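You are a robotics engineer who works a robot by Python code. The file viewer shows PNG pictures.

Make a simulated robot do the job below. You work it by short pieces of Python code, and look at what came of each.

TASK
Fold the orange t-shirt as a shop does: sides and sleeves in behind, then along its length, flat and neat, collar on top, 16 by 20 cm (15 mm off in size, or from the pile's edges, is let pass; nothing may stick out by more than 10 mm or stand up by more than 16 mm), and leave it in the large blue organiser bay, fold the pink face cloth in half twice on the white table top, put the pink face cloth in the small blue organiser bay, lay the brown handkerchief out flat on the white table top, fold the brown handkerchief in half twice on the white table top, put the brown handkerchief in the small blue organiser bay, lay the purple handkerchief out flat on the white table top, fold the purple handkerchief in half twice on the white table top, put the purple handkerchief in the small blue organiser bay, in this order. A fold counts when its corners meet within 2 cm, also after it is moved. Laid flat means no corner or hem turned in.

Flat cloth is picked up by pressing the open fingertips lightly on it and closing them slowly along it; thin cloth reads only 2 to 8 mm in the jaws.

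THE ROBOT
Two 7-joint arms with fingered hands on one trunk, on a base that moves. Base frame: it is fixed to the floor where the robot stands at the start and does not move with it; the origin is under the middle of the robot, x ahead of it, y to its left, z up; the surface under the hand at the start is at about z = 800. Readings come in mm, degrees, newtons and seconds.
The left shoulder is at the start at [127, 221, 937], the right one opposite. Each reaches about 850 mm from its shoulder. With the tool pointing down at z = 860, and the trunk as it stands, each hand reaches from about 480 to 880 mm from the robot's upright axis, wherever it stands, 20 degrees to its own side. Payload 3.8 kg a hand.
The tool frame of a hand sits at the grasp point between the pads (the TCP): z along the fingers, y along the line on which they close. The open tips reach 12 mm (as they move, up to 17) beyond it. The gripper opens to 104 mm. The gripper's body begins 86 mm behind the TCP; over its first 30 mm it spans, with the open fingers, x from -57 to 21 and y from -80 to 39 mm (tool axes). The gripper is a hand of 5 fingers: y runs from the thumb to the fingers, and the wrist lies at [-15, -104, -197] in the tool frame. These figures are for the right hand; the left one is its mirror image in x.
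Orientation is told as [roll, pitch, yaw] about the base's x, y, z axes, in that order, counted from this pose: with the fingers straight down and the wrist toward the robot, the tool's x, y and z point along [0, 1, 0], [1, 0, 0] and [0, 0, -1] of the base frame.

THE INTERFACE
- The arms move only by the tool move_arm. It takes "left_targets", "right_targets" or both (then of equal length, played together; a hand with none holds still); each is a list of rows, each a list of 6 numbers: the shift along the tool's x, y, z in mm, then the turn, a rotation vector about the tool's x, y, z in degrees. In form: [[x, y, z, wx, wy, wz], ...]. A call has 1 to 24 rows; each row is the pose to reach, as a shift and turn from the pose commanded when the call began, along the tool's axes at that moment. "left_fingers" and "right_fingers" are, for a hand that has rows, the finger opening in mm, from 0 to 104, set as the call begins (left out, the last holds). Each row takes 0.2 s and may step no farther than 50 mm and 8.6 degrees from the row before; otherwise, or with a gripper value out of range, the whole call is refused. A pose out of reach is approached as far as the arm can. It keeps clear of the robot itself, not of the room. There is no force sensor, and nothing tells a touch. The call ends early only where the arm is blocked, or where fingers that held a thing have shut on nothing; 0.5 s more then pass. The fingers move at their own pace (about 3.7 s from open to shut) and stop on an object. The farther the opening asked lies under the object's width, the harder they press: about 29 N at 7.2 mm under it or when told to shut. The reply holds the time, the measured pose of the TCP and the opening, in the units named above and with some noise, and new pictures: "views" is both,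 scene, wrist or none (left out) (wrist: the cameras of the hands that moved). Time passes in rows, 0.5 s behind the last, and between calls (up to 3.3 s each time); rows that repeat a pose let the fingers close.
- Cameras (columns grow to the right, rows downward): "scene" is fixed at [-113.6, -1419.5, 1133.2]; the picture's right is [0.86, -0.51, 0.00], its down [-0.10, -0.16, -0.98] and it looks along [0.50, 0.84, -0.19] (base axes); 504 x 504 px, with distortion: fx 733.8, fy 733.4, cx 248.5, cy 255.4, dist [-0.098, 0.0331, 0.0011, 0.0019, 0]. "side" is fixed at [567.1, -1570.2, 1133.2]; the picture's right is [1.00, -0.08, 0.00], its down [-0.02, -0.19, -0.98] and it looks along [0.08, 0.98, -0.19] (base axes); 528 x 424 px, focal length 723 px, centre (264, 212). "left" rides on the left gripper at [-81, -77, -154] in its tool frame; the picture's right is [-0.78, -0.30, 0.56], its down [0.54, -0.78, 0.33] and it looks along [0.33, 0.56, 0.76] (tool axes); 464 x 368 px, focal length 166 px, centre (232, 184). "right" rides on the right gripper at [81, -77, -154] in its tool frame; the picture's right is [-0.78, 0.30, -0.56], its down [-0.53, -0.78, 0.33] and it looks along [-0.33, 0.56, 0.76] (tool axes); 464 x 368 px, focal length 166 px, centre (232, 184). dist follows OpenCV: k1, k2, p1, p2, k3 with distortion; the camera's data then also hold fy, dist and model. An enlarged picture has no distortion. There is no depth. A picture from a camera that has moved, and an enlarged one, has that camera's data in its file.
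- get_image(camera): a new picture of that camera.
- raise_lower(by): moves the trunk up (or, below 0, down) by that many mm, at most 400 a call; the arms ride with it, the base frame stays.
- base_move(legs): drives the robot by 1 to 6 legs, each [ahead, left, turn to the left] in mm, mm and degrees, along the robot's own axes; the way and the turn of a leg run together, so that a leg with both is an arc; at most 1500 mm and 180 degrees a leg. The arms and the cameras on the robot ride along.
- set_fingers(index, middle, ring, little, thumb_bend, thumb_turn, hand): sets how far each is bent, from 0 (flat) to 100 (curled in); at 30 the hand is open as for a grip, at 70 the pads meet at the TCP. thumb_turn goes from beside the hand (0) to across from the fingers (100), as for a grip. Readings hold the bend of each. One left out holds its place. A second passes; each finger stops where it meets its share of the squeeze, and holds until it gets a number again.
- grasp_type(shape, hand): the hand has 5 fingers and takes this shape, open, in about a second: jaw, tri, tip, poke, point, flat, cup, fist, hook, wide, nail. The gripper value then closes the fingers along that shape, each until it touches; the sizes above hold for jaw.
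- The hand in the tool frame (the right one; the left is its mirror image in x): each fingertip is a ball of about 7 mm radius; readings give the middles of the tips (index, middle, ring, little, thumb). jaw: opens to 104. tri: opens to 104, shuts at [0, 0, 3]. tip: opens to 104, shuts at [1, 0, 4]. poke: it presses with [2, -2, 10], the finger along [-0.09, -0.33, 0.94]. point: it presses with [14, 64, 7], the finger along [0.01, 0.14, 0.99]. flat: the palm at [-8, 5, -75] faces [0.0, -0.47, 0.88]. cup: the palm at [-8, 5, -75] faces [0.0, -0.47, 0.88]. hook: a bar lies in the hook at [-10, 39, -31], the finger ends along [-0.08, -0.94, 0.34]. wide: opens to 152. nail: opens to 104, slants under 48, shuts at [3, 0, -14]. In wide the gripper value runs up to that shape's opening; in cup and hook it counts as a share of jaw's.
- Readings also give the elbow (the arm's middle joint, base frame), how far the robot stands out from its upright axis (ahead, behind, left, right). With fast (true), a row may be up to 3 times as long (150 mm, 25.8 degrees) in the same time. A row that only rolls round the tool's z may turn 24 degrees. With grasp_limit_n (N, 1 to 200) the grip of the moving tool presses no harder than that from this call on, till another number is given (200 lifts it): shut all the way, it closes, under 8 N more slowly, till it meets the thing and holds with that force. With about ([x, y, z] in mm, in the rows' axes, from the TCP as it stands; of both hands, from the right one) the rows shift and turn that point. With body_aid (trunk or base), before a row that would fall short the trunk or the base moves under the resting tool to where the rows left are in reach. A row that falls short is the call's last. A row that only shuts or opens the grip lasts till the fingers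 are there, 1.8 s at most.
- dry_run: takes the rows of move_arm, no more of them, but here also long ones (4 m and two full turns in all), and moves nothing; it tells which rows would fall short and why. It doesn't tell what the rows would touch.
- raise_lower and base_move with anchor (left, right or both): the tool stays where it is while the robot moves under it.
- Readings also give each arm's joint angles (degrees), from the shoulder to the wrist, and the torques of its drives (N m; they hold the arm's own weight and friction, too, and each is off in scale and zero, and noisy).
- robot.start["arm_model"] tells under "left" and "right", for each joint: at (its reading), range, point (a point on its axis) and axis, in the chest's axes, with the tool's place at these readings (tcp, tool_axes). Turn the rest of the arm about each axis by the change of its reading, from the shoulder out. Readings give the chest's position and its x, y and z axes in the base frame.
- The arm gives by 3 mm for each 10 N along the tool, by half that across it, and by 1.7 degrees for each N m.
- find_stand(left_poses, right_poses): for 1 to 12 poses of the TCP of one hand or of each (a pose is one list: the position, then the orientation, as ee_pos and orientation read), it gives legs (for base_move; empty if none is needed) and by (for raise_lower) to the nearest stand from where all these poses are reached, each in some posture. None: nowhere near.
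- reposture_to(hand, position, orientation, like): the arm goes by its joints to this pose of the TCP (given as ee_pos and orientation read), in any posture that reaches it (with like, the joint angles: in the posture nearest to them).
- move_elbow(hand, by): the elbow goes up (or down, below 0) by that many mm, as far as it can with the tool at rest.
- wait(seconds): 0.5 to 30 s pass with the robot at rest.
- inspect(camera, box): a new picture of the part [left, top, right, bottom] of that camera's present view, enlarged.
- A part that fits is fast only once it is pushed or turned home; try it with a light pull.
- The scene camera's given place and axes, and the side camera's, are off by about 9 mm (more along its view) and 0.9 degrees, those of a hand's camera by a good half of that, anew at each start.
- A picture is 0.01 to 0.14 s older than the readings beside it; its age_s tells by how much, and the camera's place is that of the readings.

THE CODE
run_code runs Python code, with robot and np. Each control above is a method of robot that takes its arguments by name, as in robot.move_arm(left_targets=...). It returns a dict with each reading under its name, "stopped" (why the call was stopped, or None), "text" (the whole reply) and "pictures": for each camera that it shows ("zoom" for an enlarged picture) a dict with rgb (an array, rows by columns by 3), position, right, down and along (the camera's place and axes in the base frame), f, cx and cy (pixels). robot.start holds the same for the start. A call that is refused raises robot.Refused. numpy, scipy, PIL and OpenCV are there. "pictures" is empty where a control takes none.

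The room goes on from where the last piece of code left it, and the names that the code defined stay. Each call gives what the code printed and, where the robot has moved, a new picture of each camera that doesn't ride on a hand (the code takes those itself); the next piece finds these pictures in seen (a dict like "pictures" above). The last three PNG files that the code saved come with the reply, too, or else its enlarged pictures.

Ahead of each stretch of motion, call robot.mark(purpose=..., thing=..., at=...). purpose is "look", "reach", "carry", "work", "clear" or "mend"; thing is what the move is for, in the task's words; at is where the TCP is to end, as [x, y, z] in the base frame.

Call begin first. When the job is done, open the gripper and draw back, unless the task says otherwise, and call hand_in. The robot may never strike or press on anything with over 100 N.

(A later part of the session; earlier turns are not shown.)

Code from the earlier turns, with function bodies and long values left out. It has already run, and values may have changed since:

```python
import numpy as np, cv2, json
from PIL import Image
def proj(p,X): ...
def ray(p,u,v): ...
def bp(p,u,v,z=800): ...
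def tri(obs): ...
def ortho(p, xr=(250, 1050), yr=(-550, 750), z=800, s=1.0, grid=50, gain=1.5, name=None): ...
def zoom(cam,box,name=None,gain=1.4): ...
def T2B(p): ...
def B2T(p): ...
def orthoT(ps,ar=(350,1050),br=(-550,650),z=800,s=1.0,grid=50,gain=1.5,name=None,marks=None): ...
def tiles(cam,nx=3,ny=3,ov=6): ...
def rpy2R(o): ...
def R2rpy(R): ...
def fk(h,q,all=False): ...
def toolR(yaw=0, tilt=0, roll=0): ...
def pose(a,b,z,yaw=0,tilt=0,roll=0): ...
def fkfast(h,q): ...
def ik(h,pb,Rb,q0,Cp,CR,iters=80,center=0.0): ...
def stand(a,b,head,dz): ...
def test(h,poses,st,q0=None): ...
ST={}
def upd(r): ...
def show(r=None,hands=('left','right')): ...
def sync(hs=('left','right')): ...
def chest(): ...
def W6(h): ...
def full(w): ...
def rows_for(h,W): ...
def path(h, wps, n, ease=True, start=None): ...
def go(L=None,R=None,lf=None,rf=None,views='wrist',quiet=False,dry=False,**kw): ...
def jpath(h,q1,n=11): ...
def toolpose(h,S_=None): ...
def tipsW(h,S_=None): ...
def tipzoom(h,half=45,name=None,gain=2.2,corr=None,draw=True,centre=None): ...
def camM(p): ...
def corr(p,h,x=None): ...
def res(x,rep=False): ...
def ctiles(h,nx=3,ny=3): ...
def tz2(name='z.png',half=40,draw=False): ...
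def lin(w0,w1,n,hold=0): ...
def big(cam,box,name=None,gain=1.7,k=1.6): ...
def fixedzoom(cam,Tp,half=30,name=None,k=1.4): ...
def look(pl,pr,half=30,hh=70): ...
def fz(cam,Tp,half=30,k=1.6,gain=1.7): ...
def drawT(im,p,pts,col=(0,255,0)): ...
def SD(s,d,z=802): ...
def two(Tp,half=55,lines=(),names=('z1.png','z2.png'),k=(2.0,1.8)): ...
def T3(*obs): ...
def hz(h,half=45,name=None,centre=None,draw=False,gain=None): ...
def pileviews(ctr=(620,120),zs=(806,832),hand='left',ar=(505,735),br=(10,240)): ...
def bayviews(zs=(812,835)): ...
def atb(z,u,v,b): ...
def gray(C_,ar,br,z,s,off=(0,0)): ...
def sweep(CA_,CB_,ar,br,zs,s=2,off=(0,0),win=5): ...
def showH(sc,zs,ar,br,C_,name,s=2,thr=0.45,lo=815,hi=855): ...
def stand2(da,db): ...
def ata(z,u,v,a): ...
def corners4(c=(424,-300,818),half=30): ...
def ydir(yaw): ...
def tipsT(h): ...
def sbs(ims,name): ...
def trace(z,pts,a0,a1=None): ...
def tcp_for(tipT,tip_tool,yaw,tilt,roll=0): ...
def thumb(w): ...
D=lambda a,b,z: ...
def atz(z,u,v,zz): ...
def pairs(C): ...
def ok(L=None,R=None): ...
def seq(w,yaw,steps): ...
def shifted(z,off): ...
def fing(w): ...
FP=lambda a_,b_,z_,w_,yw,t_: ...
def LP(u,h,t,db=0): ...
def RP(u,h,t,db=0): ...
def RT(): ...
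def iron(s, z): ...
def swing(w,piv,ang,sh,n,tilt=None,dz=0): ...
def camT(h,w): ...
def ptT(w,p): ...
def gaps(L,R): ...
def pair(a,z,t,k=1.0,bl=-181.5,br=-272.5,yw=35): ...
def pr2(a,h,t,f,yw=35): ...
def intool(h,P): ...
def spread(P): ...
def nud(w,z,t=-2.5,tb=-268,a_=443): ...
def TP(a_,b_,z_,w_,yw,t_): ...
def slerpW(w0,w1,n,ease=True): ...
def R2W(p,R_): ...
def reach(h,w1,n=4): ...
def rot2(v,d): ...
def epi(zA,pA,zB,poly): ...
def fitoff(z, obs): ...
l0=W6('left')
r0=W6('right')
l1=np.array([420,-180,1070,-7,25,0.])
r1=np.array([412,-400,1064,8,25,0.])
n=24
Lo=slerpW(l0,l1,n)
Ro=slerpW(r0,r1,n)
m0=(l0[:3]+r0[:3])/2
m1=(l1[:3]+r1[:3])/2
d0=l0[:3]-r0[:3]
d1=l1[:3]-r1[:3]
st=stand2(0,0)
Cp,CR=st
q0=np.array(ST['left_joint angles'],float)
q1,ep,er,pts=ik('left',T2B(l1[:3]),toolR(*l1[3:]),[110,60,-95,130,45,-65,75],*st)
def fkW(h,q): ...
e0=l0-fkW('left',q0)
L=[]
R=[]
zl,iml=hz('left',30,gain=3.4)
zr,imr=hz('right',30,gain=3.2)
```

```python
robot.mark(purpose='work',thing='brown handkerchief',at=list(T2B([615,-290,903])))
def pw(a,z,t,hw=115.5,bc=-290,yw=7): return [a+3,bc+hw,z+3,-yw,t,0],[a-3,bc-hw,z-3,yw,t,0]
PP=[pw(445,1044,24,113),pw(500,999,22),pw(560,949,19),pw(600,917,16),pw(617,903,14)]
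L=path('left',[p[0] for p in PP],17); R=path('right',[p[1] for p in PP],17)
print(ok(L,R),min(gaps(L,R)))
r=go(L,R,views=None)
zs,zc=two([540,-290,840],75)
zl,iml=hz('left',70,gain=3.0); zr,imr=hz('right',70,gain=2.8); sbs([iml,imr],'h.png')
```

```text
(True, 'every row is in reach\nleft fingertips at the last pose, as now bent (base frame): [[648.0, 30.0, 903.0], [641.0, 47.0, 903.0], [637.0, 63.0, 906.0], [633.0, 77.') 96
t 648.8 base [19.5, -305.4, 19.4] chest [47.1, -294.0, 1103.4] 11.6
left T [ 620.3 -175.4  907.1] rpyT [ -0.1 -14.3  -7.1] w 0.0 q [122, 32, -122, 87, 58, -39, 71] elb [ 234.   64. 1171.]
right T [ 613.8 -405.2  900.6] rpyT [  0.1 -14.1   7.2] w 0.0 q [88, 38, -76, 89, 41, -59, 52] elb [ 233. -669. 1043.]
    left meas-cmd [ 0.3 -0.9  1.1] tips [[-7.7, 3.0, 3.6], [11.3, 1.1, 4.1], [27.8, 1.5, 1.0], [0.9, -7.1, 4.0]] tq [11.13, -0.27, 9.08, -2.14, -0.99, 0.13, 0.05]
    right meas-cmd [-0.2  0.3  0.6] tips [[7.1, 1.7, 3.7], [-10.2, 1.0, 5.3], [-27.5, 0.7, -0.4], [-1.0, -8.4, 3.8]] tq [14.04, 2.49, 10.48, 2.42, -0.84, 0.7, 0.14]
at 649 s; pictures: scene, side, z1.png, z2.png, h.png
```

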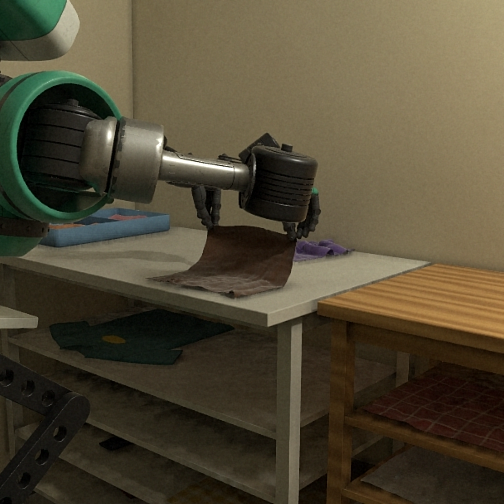

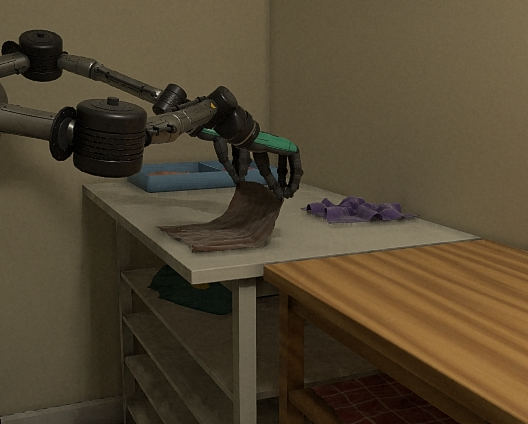

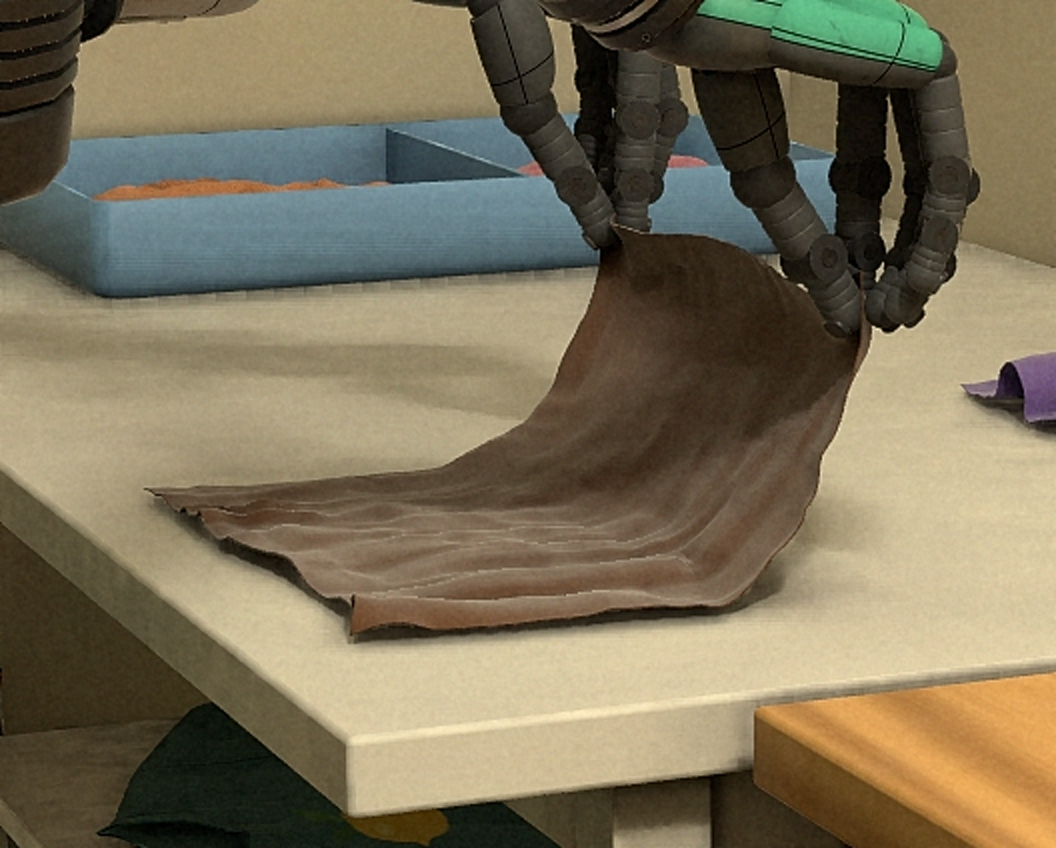

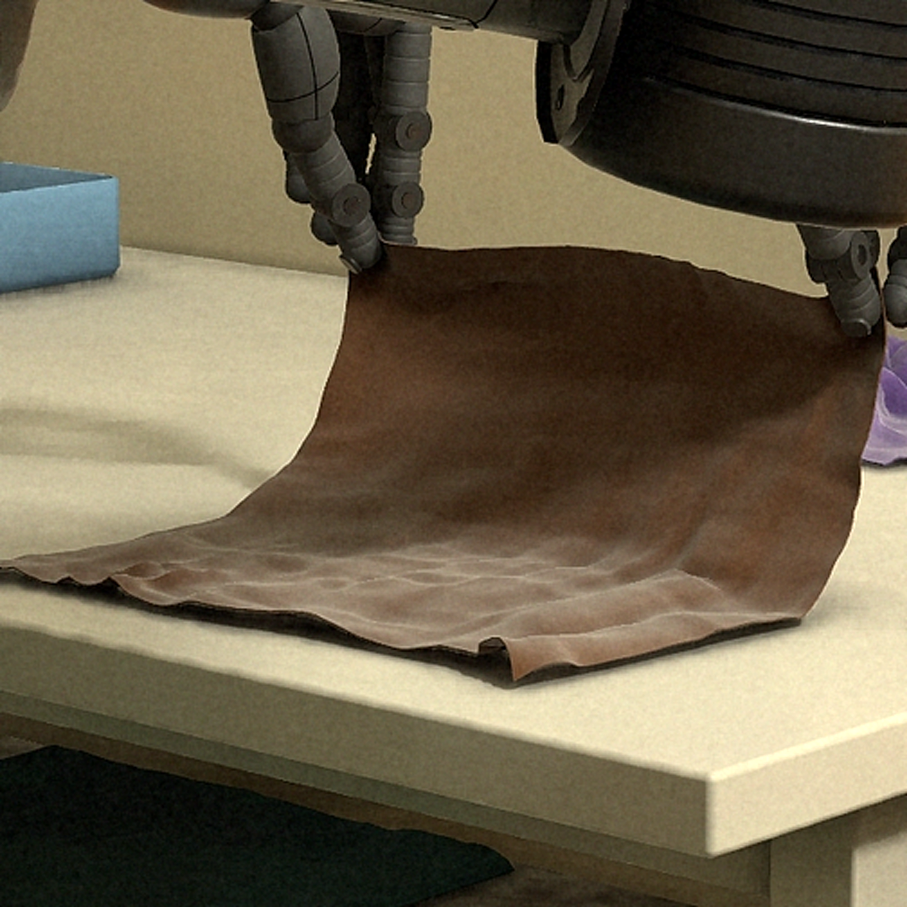

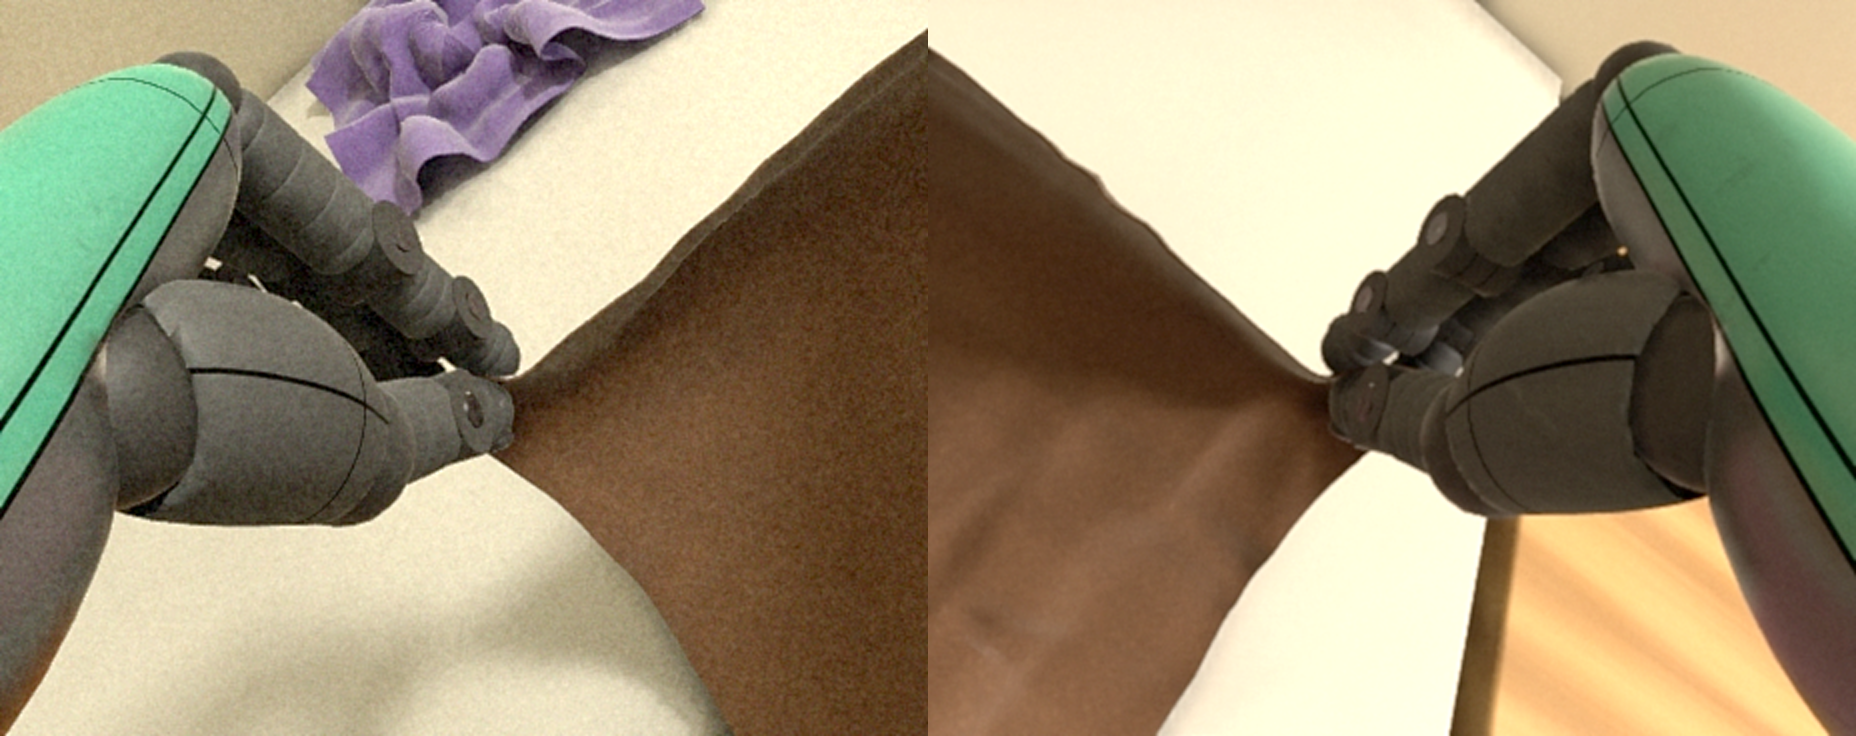

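```python
zc3,imc=fz('scene',[430,-180,805],20,k=1.2,gain=2.0); zs3,ims=fz('side',[430,-180,805],20,k=1.2,gain=2.0)
za,ima=fz('side',[620,-176,900],12,k=1.2,gain=2.8); zb,imb=fz('scene',[620,-176,900],13,k=1.1,gain=2.8)
zd,imd=fz('side',[620,-408,900],12,k=1.2,gain=2.8); ze,ime=fz('scene',[620,-408,900],13,k=1.1,gain=2.8)
sbs([ims,imc],'z1.png'); sbs([ima,imb],'z2.png'); sbs([imd,ime],'h.png'); print(ims.shape,ima.shape)
print('A'); T3((zs,352,636),(zc,516,682)); print('mid edge'); T3((zs,700,236),(zc,570,246))
```

```text
(509, 634, 3) (509, 634, 3)
A
[ 429.2 -417.2  801.2] [array([-0.2, -0.7]), array([0.4, 0.5])]
mid edge
[ 613.1 -279.2  904.3] [array([-0.2, -1. ]), array([0.4, 0.9])]
at 649 s; pictures: z1.png, z2.png, h.png
```

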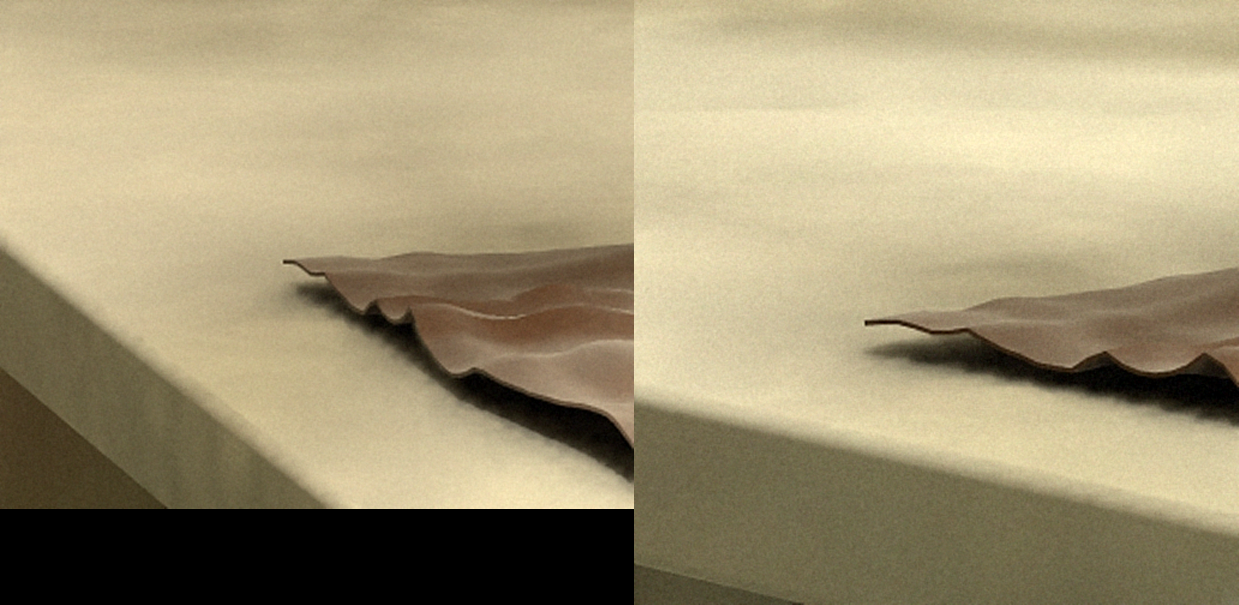

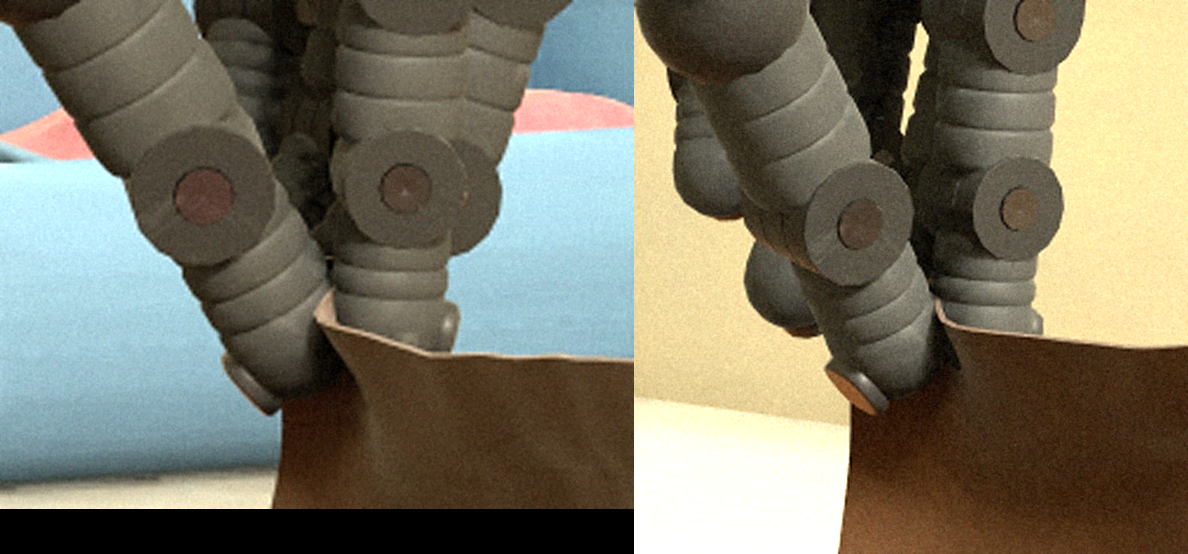

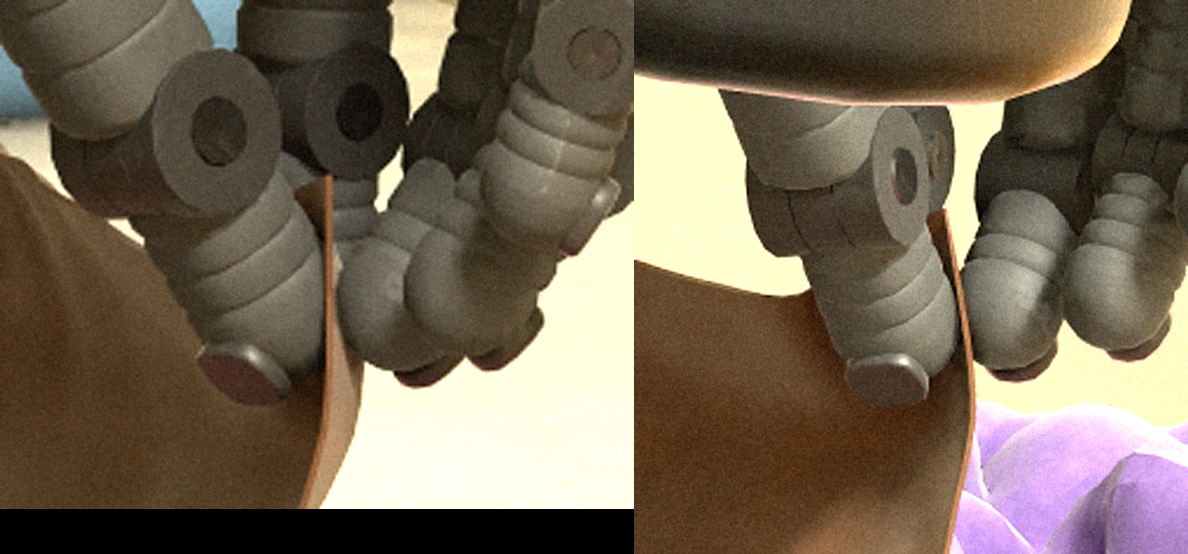

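```python
print('B'); Bc=T3((zs3,283,261),(zc3,865-634,322))
print('C'); Cc=T3((za,331,258),(zb,932-634,280)); print('edge at thumb'); T3((za,318,318),(zb,943-634,322))
print('thumbL'); TL=T3((za,286,335),(zb,897-634,345)); print(np.round(tipsT('left')[4],1))
print('D'); Dc=T3((zd,329,176),(ze,946-634,210)); print('thumbR'); TR=T3((zd,270,322),(ze,900-634,325)); print(np.round(tipsT('right')[4],1))
print('C tool',intool('left',Cc-TL+tipsT('left')[4]),'D tool',intool('right',Dc-TR+tipsT('right')[4]), np.linalg.norm(Cc-Dc))
```

```text
B
[ 427.2 -166.3  801.9] [array([-0.4, -1.3]), array([0.9, 1.2])]
C
[ 618.4 -179.2  902.1] [array([-0.7,  1.8]), array([ 0.9, -2. ])]
edge at thumb
[ 614.5 -184.9  896.8] [array([-0.5, -4.1]), array([1.1, 3.2])]
thumbL
[ 613.4 -177.5  893.5] [array([-0.6, -0.8]), array([0.9, 0.3])]
[ 614.6 -173.8  901.5]
D
[ 616.7 -413.6  910.2] [array([-0.6, -3. ]), array([1. , 2.1])]
thumbR
[ 611.3 -411.   895.9] [array([-0.4, -9.3]), array([1.2, 7.4])]
[ 606.8 -407.1  894.9]
C tool [-0.1  0.1 -3.1] D tool [-4.2 -0.1 -8.9] 234.62684850849806
at 649 s; pictures: none, as the robot has not moved
```

```python
zl,iml=hz('left',150,centre=[617,-290,905],gain=3.0); zr,imr=hz('right',150,centre=[612,-290,900],gain=2.8)
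a0=tipsT('left')[4]+[6,0,3]; a1=tipsT('right')[4]+[6,0,3]
for z_,im_,o_ in((zl,iml,(np.zeros(3),np.array([5,4,6]))),(zr,imr,(-np.array([5,4,6]),np.zeros(3)))):
    p0=proj(z_,T2B(a0+o_[0]))*2; p1=proj(z_,T2B(a1+o_[1]))*2; cv2.line(im_,tuple(int(v) for v in p0),tuple(int(v) for v in p1),(0,255,0),1)
sbs([iml,imr],'h.png')
```

```text
at 649 s; pictures: h.png
```

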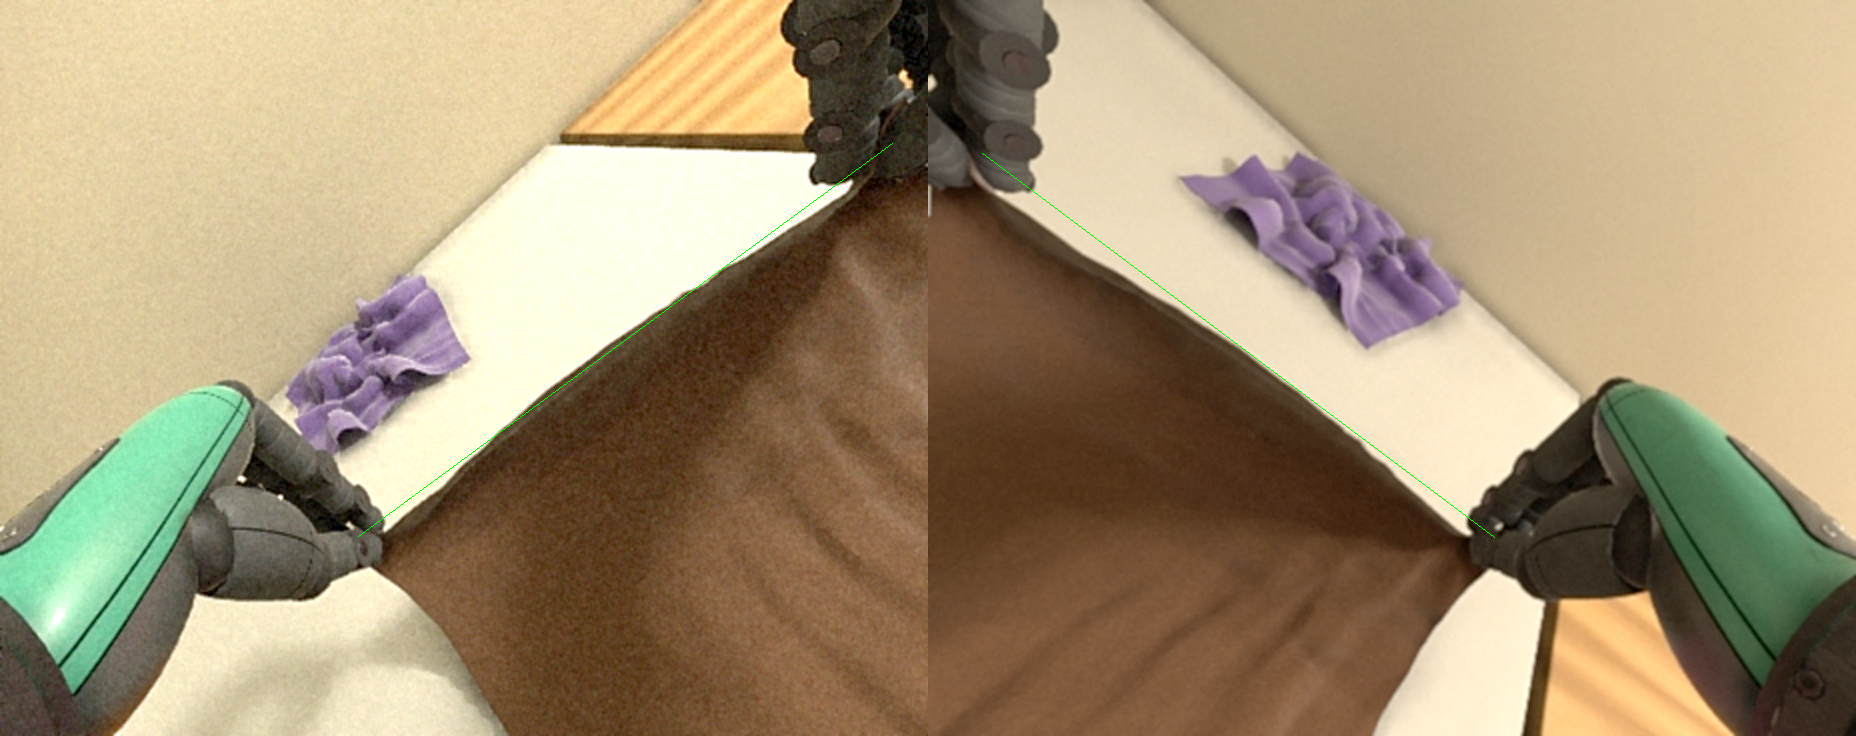

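```python
print(W6('left'),W6('right'))
zs,zc=two([520,-290,840],half=95,k=(1.8,1.6))
tl=ctiles('left'); tr=ctiles('right')
i1=orthoT(tl,(380,720),(-470,-110),z=805,s=2.0,grid=20,gain=2.4)
i2=orthoT(tr,(380,720),(-470,-110),z=799,s=2.0,grid=20,gain=2.0)
sbs([i1,i2],'o.png')
```

```text
[ 620.  -174.5  906.    -7.    14.     0. ] [ 614.  -405.5  900.     7.    14.    -0. ]
at 649 s; pictures: z1.png, z2.png, o.png
```

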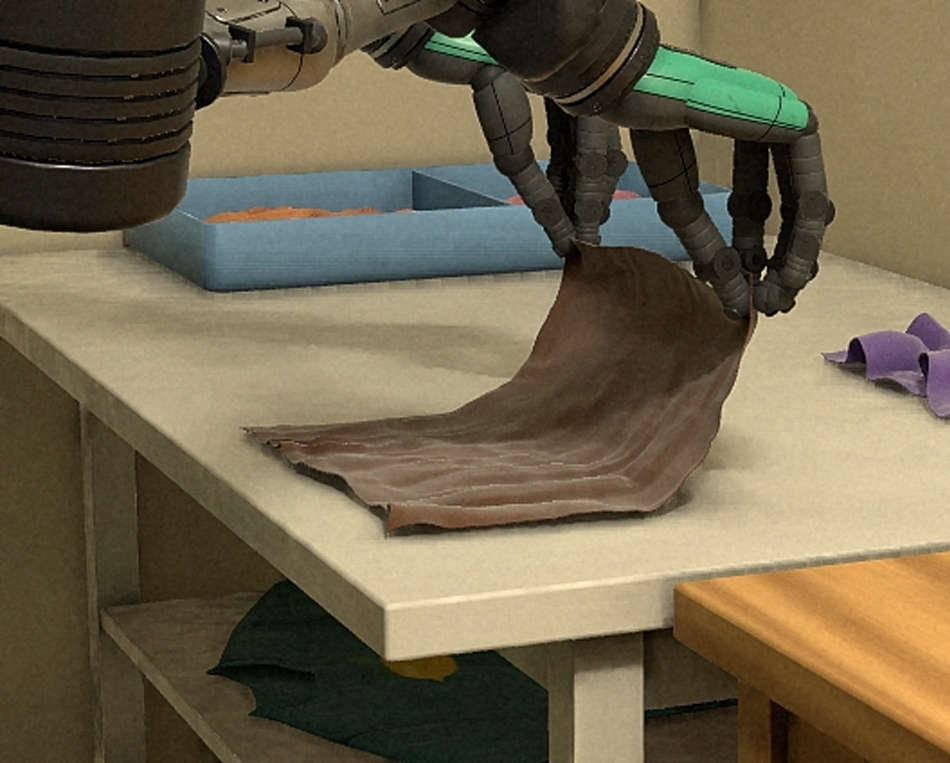

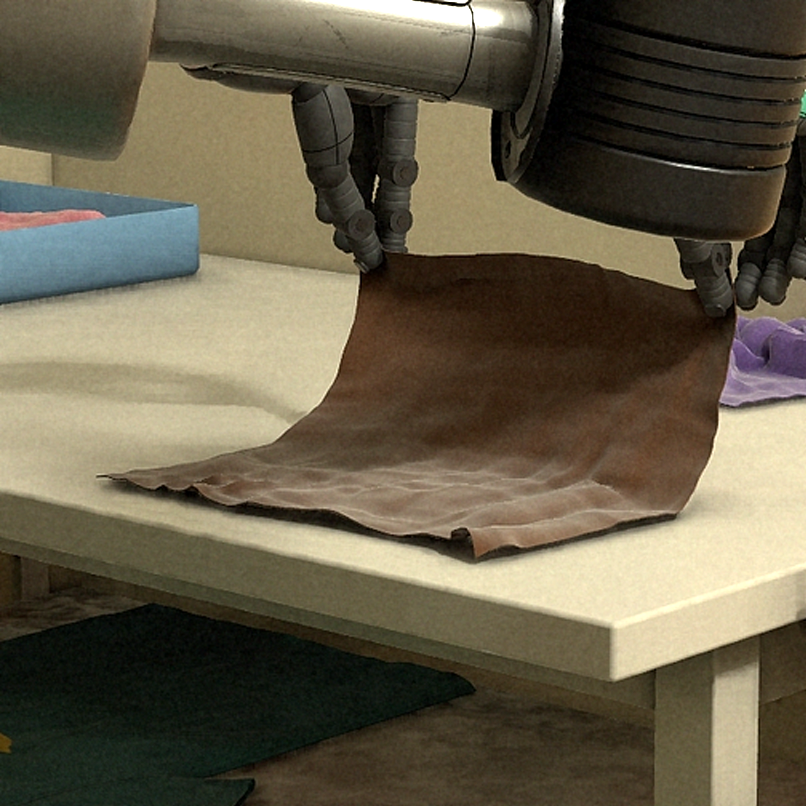

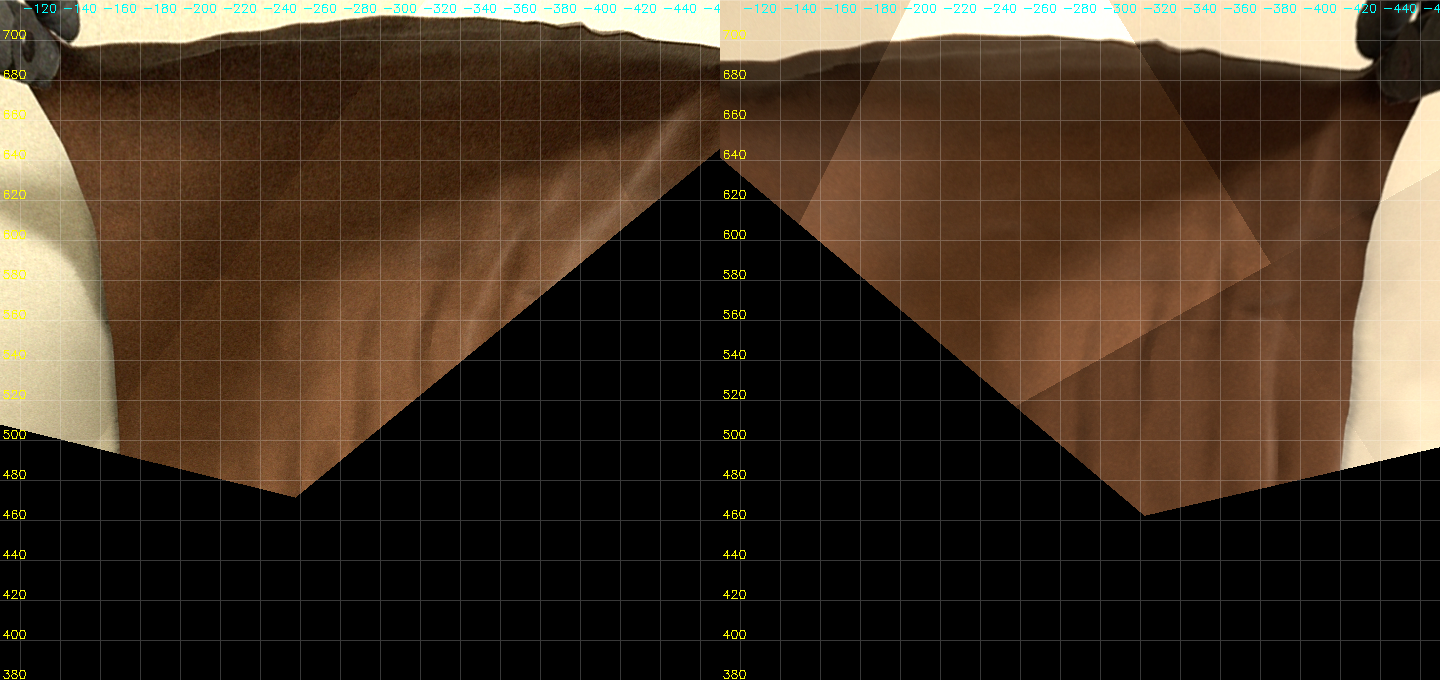

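```python
robot.mark(purpose="work",thing="brown handkerchief",at=T2B([479,-174.5,854]).tolist())
wp=[pw(566,904,13),pw(536,896,12),pw(506,876,11),pw(476,851,10)]
L=path('left',[w[0] for w in wp],12); R=path('right',[w[1] for w in wp],12)
print(ok(L,R),gaps(L,R))
r=go(L,R)
zs,zc=two([480,-290,820],half=80,k=(1.8,1.6))
tl=ctiles('left'); tr=ctiles('right')
i1=orthoT(tl,(380,620),(-470,-110),z=805,s=2.0,grid=20,gain=2.4)
i2=orthoT(tr,(380,620),(-470,-110),z=799,s=2.0,grid=20,gain=2.0)
sbs([i1,i2],'o.png')
```

```text
(True, 'every row is in reach\nleft fingertips at the last pose, as now bent (base frame): [[515.0, -16.0, 851.0], [509.0, 1.0, 851.0], [504.0, 18.0, 853.0], [501.0, 31.') [98, 98, 98, 97, 97, 97, 97, 96, 96, 96, 96, 96]
t 651.9 base [19.5, -305.4, 19.4] chest [46.3, -294.3, 1105.4] 11.4
left T [ 478.9 -175.1  854.1] rpyT [ -0.2 -10.1  -6.8] w 0.0 q [123, 45, -125, 118, 41, -52, 89] elb [ 197.  120. 1163.]
right T [ 472.2 -404.9  848.5] rpyT [ 0.2 -9.9  7. ] w 0.0 q [78, 52, -78, 119, 33, -69, 67] elb [ 178. -725. 1025.]
    left meas-cmd [-0.1 -0.6  0.1] tips [[-7.7, 3.0, 3.6], [11.3, 1.1, 4.1], [27.8, 1.5, 1.0], [0.9, -7.1, 4.0]] tq [9.19, -0.84, 8.77, -1.23, -0.91, -0.07, -0.05]
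    right meas-cmd [-0.8  0.6  0.5] tips [[7.1, 1.7, 3.7], [-10.2, 1.0, 5.3], [-27.5, 0.7, -0.4], [-1.0, -8.4, 3.8]] tq [10.97, 2.98, 10.22, 2.1, -0.8, 0.37, -0.02]
at 652 s; pictures: scene, side, z1.png, z2.png, o.png
```

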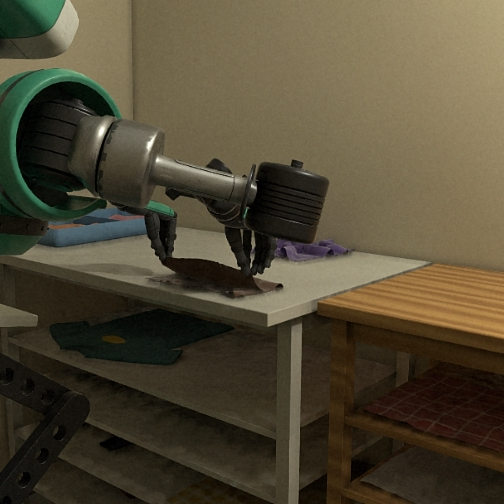

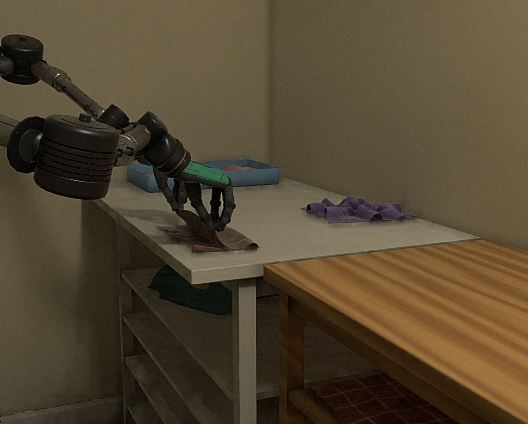

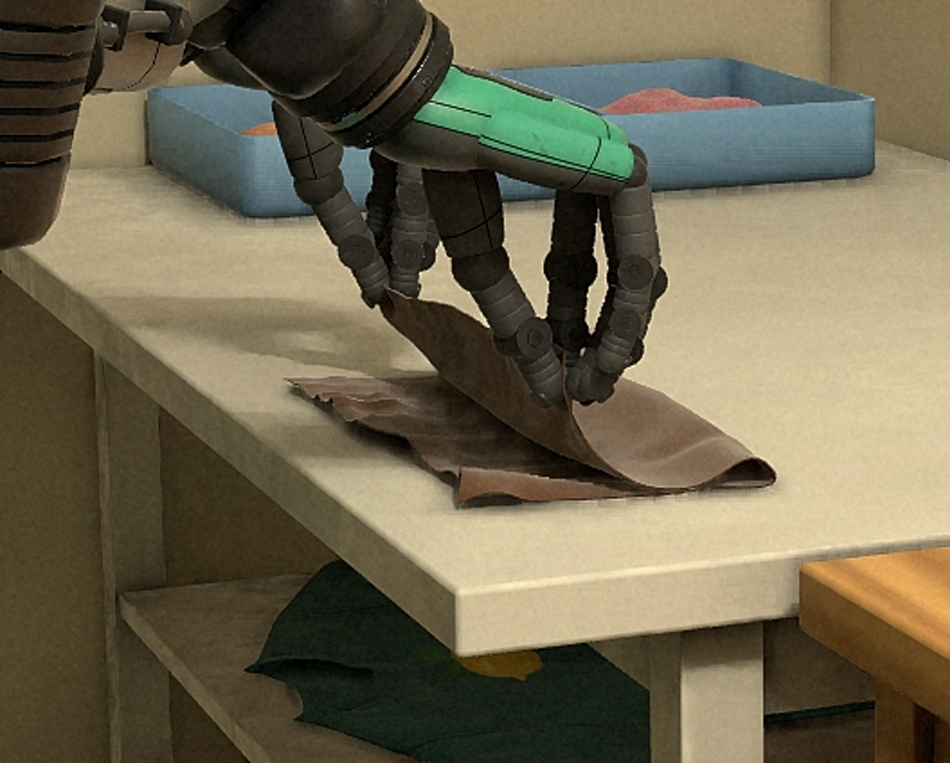

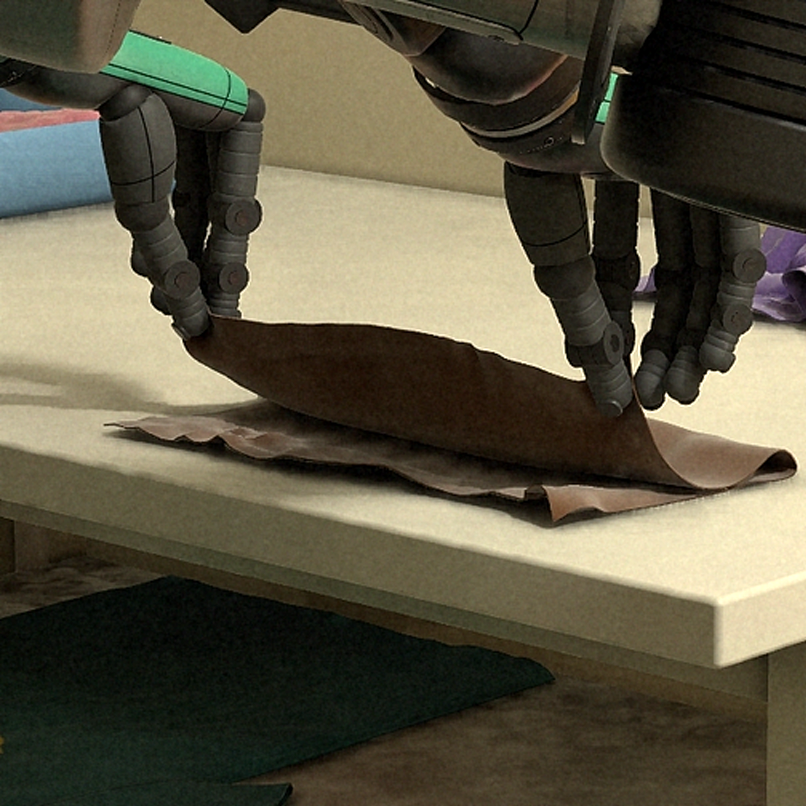

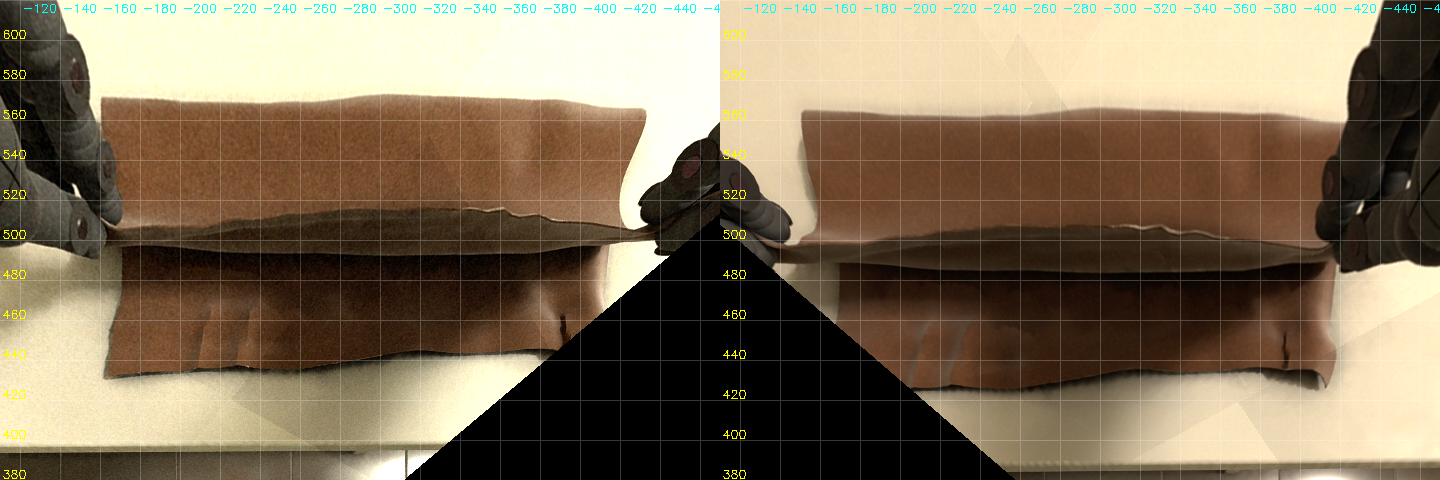

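```python
za,ia=fz('side',[473,-410,845],22,k=1.6,gain=2.2); zb,ib=fz('scene',[473,-410,845],22,k=1.6,gain=2.2)
zc_,ic=fz('side',[478,-172,845],22,k=1.6,gain=2.2); zd,id_=fz('scene',[478,-172,845],22,k=1.6,gain=2.2)
sbs([ia,ib],'z1.png'); sbs([ic,id_],'z2.png')
zl=hz('left',40,name='l.png'); zr=hz('right',40,name='r.png')
sbs([np.array(Image.open('l.png')),np.array(Image.open('r.png'))],'o.png')
print(ia.shape,ib.shape)
```

```text
(678, 845, 3) (806, 806, 3)
at 652 s; pictures: l.png, r.png, o.png
```

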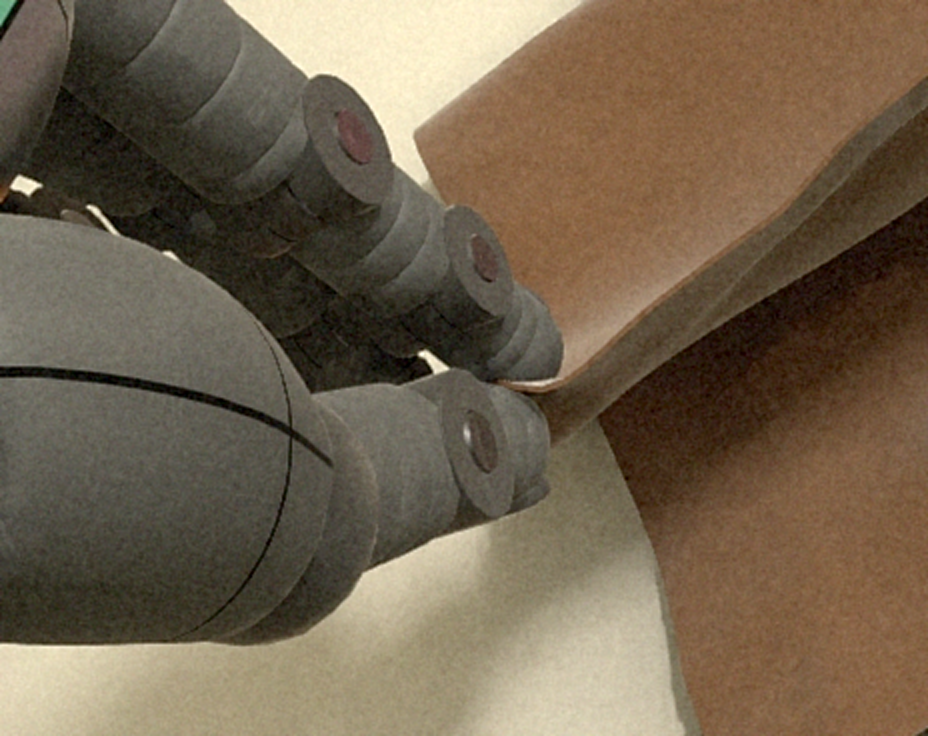

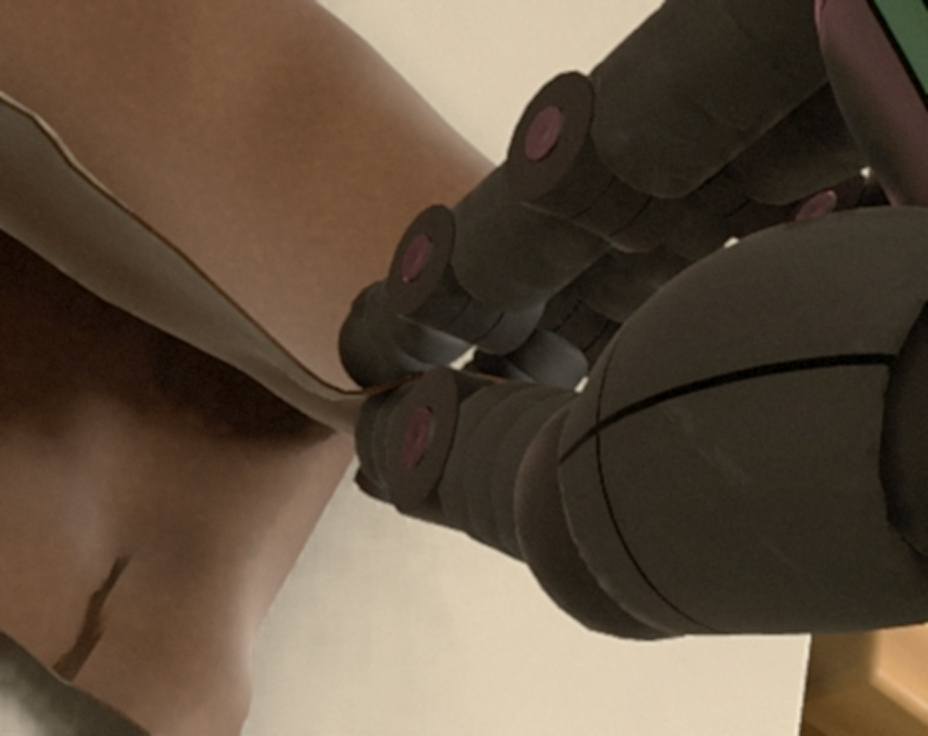

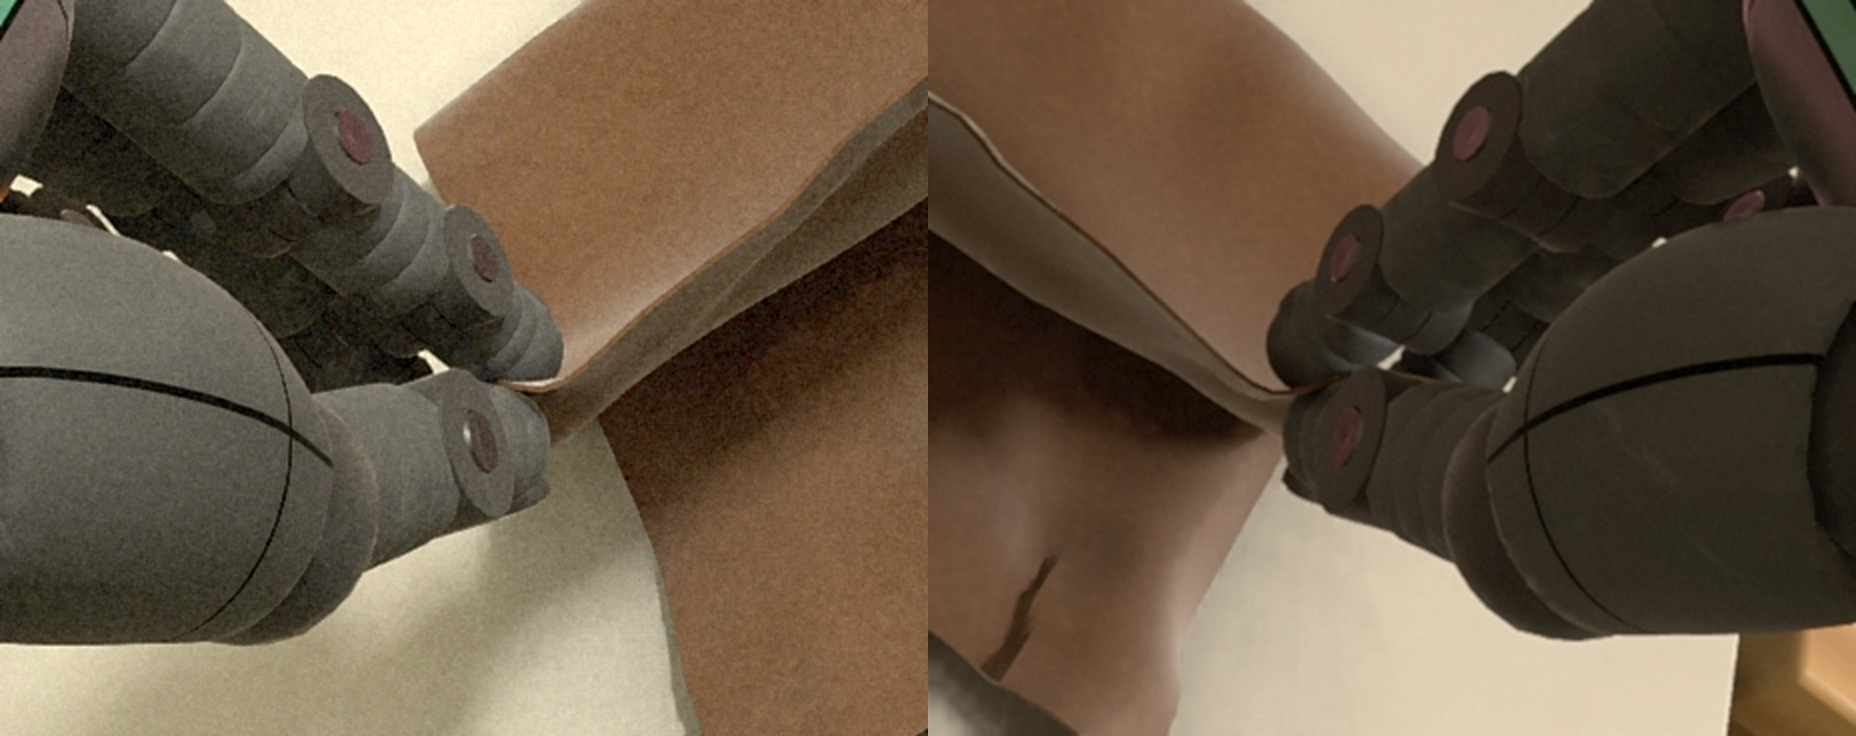

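```python
sbs([ia,ib],'z1.png'); sbs([ic,id_],'z2.png')
```

```text
at 652 s; pictures: z1.png, z2.png
```

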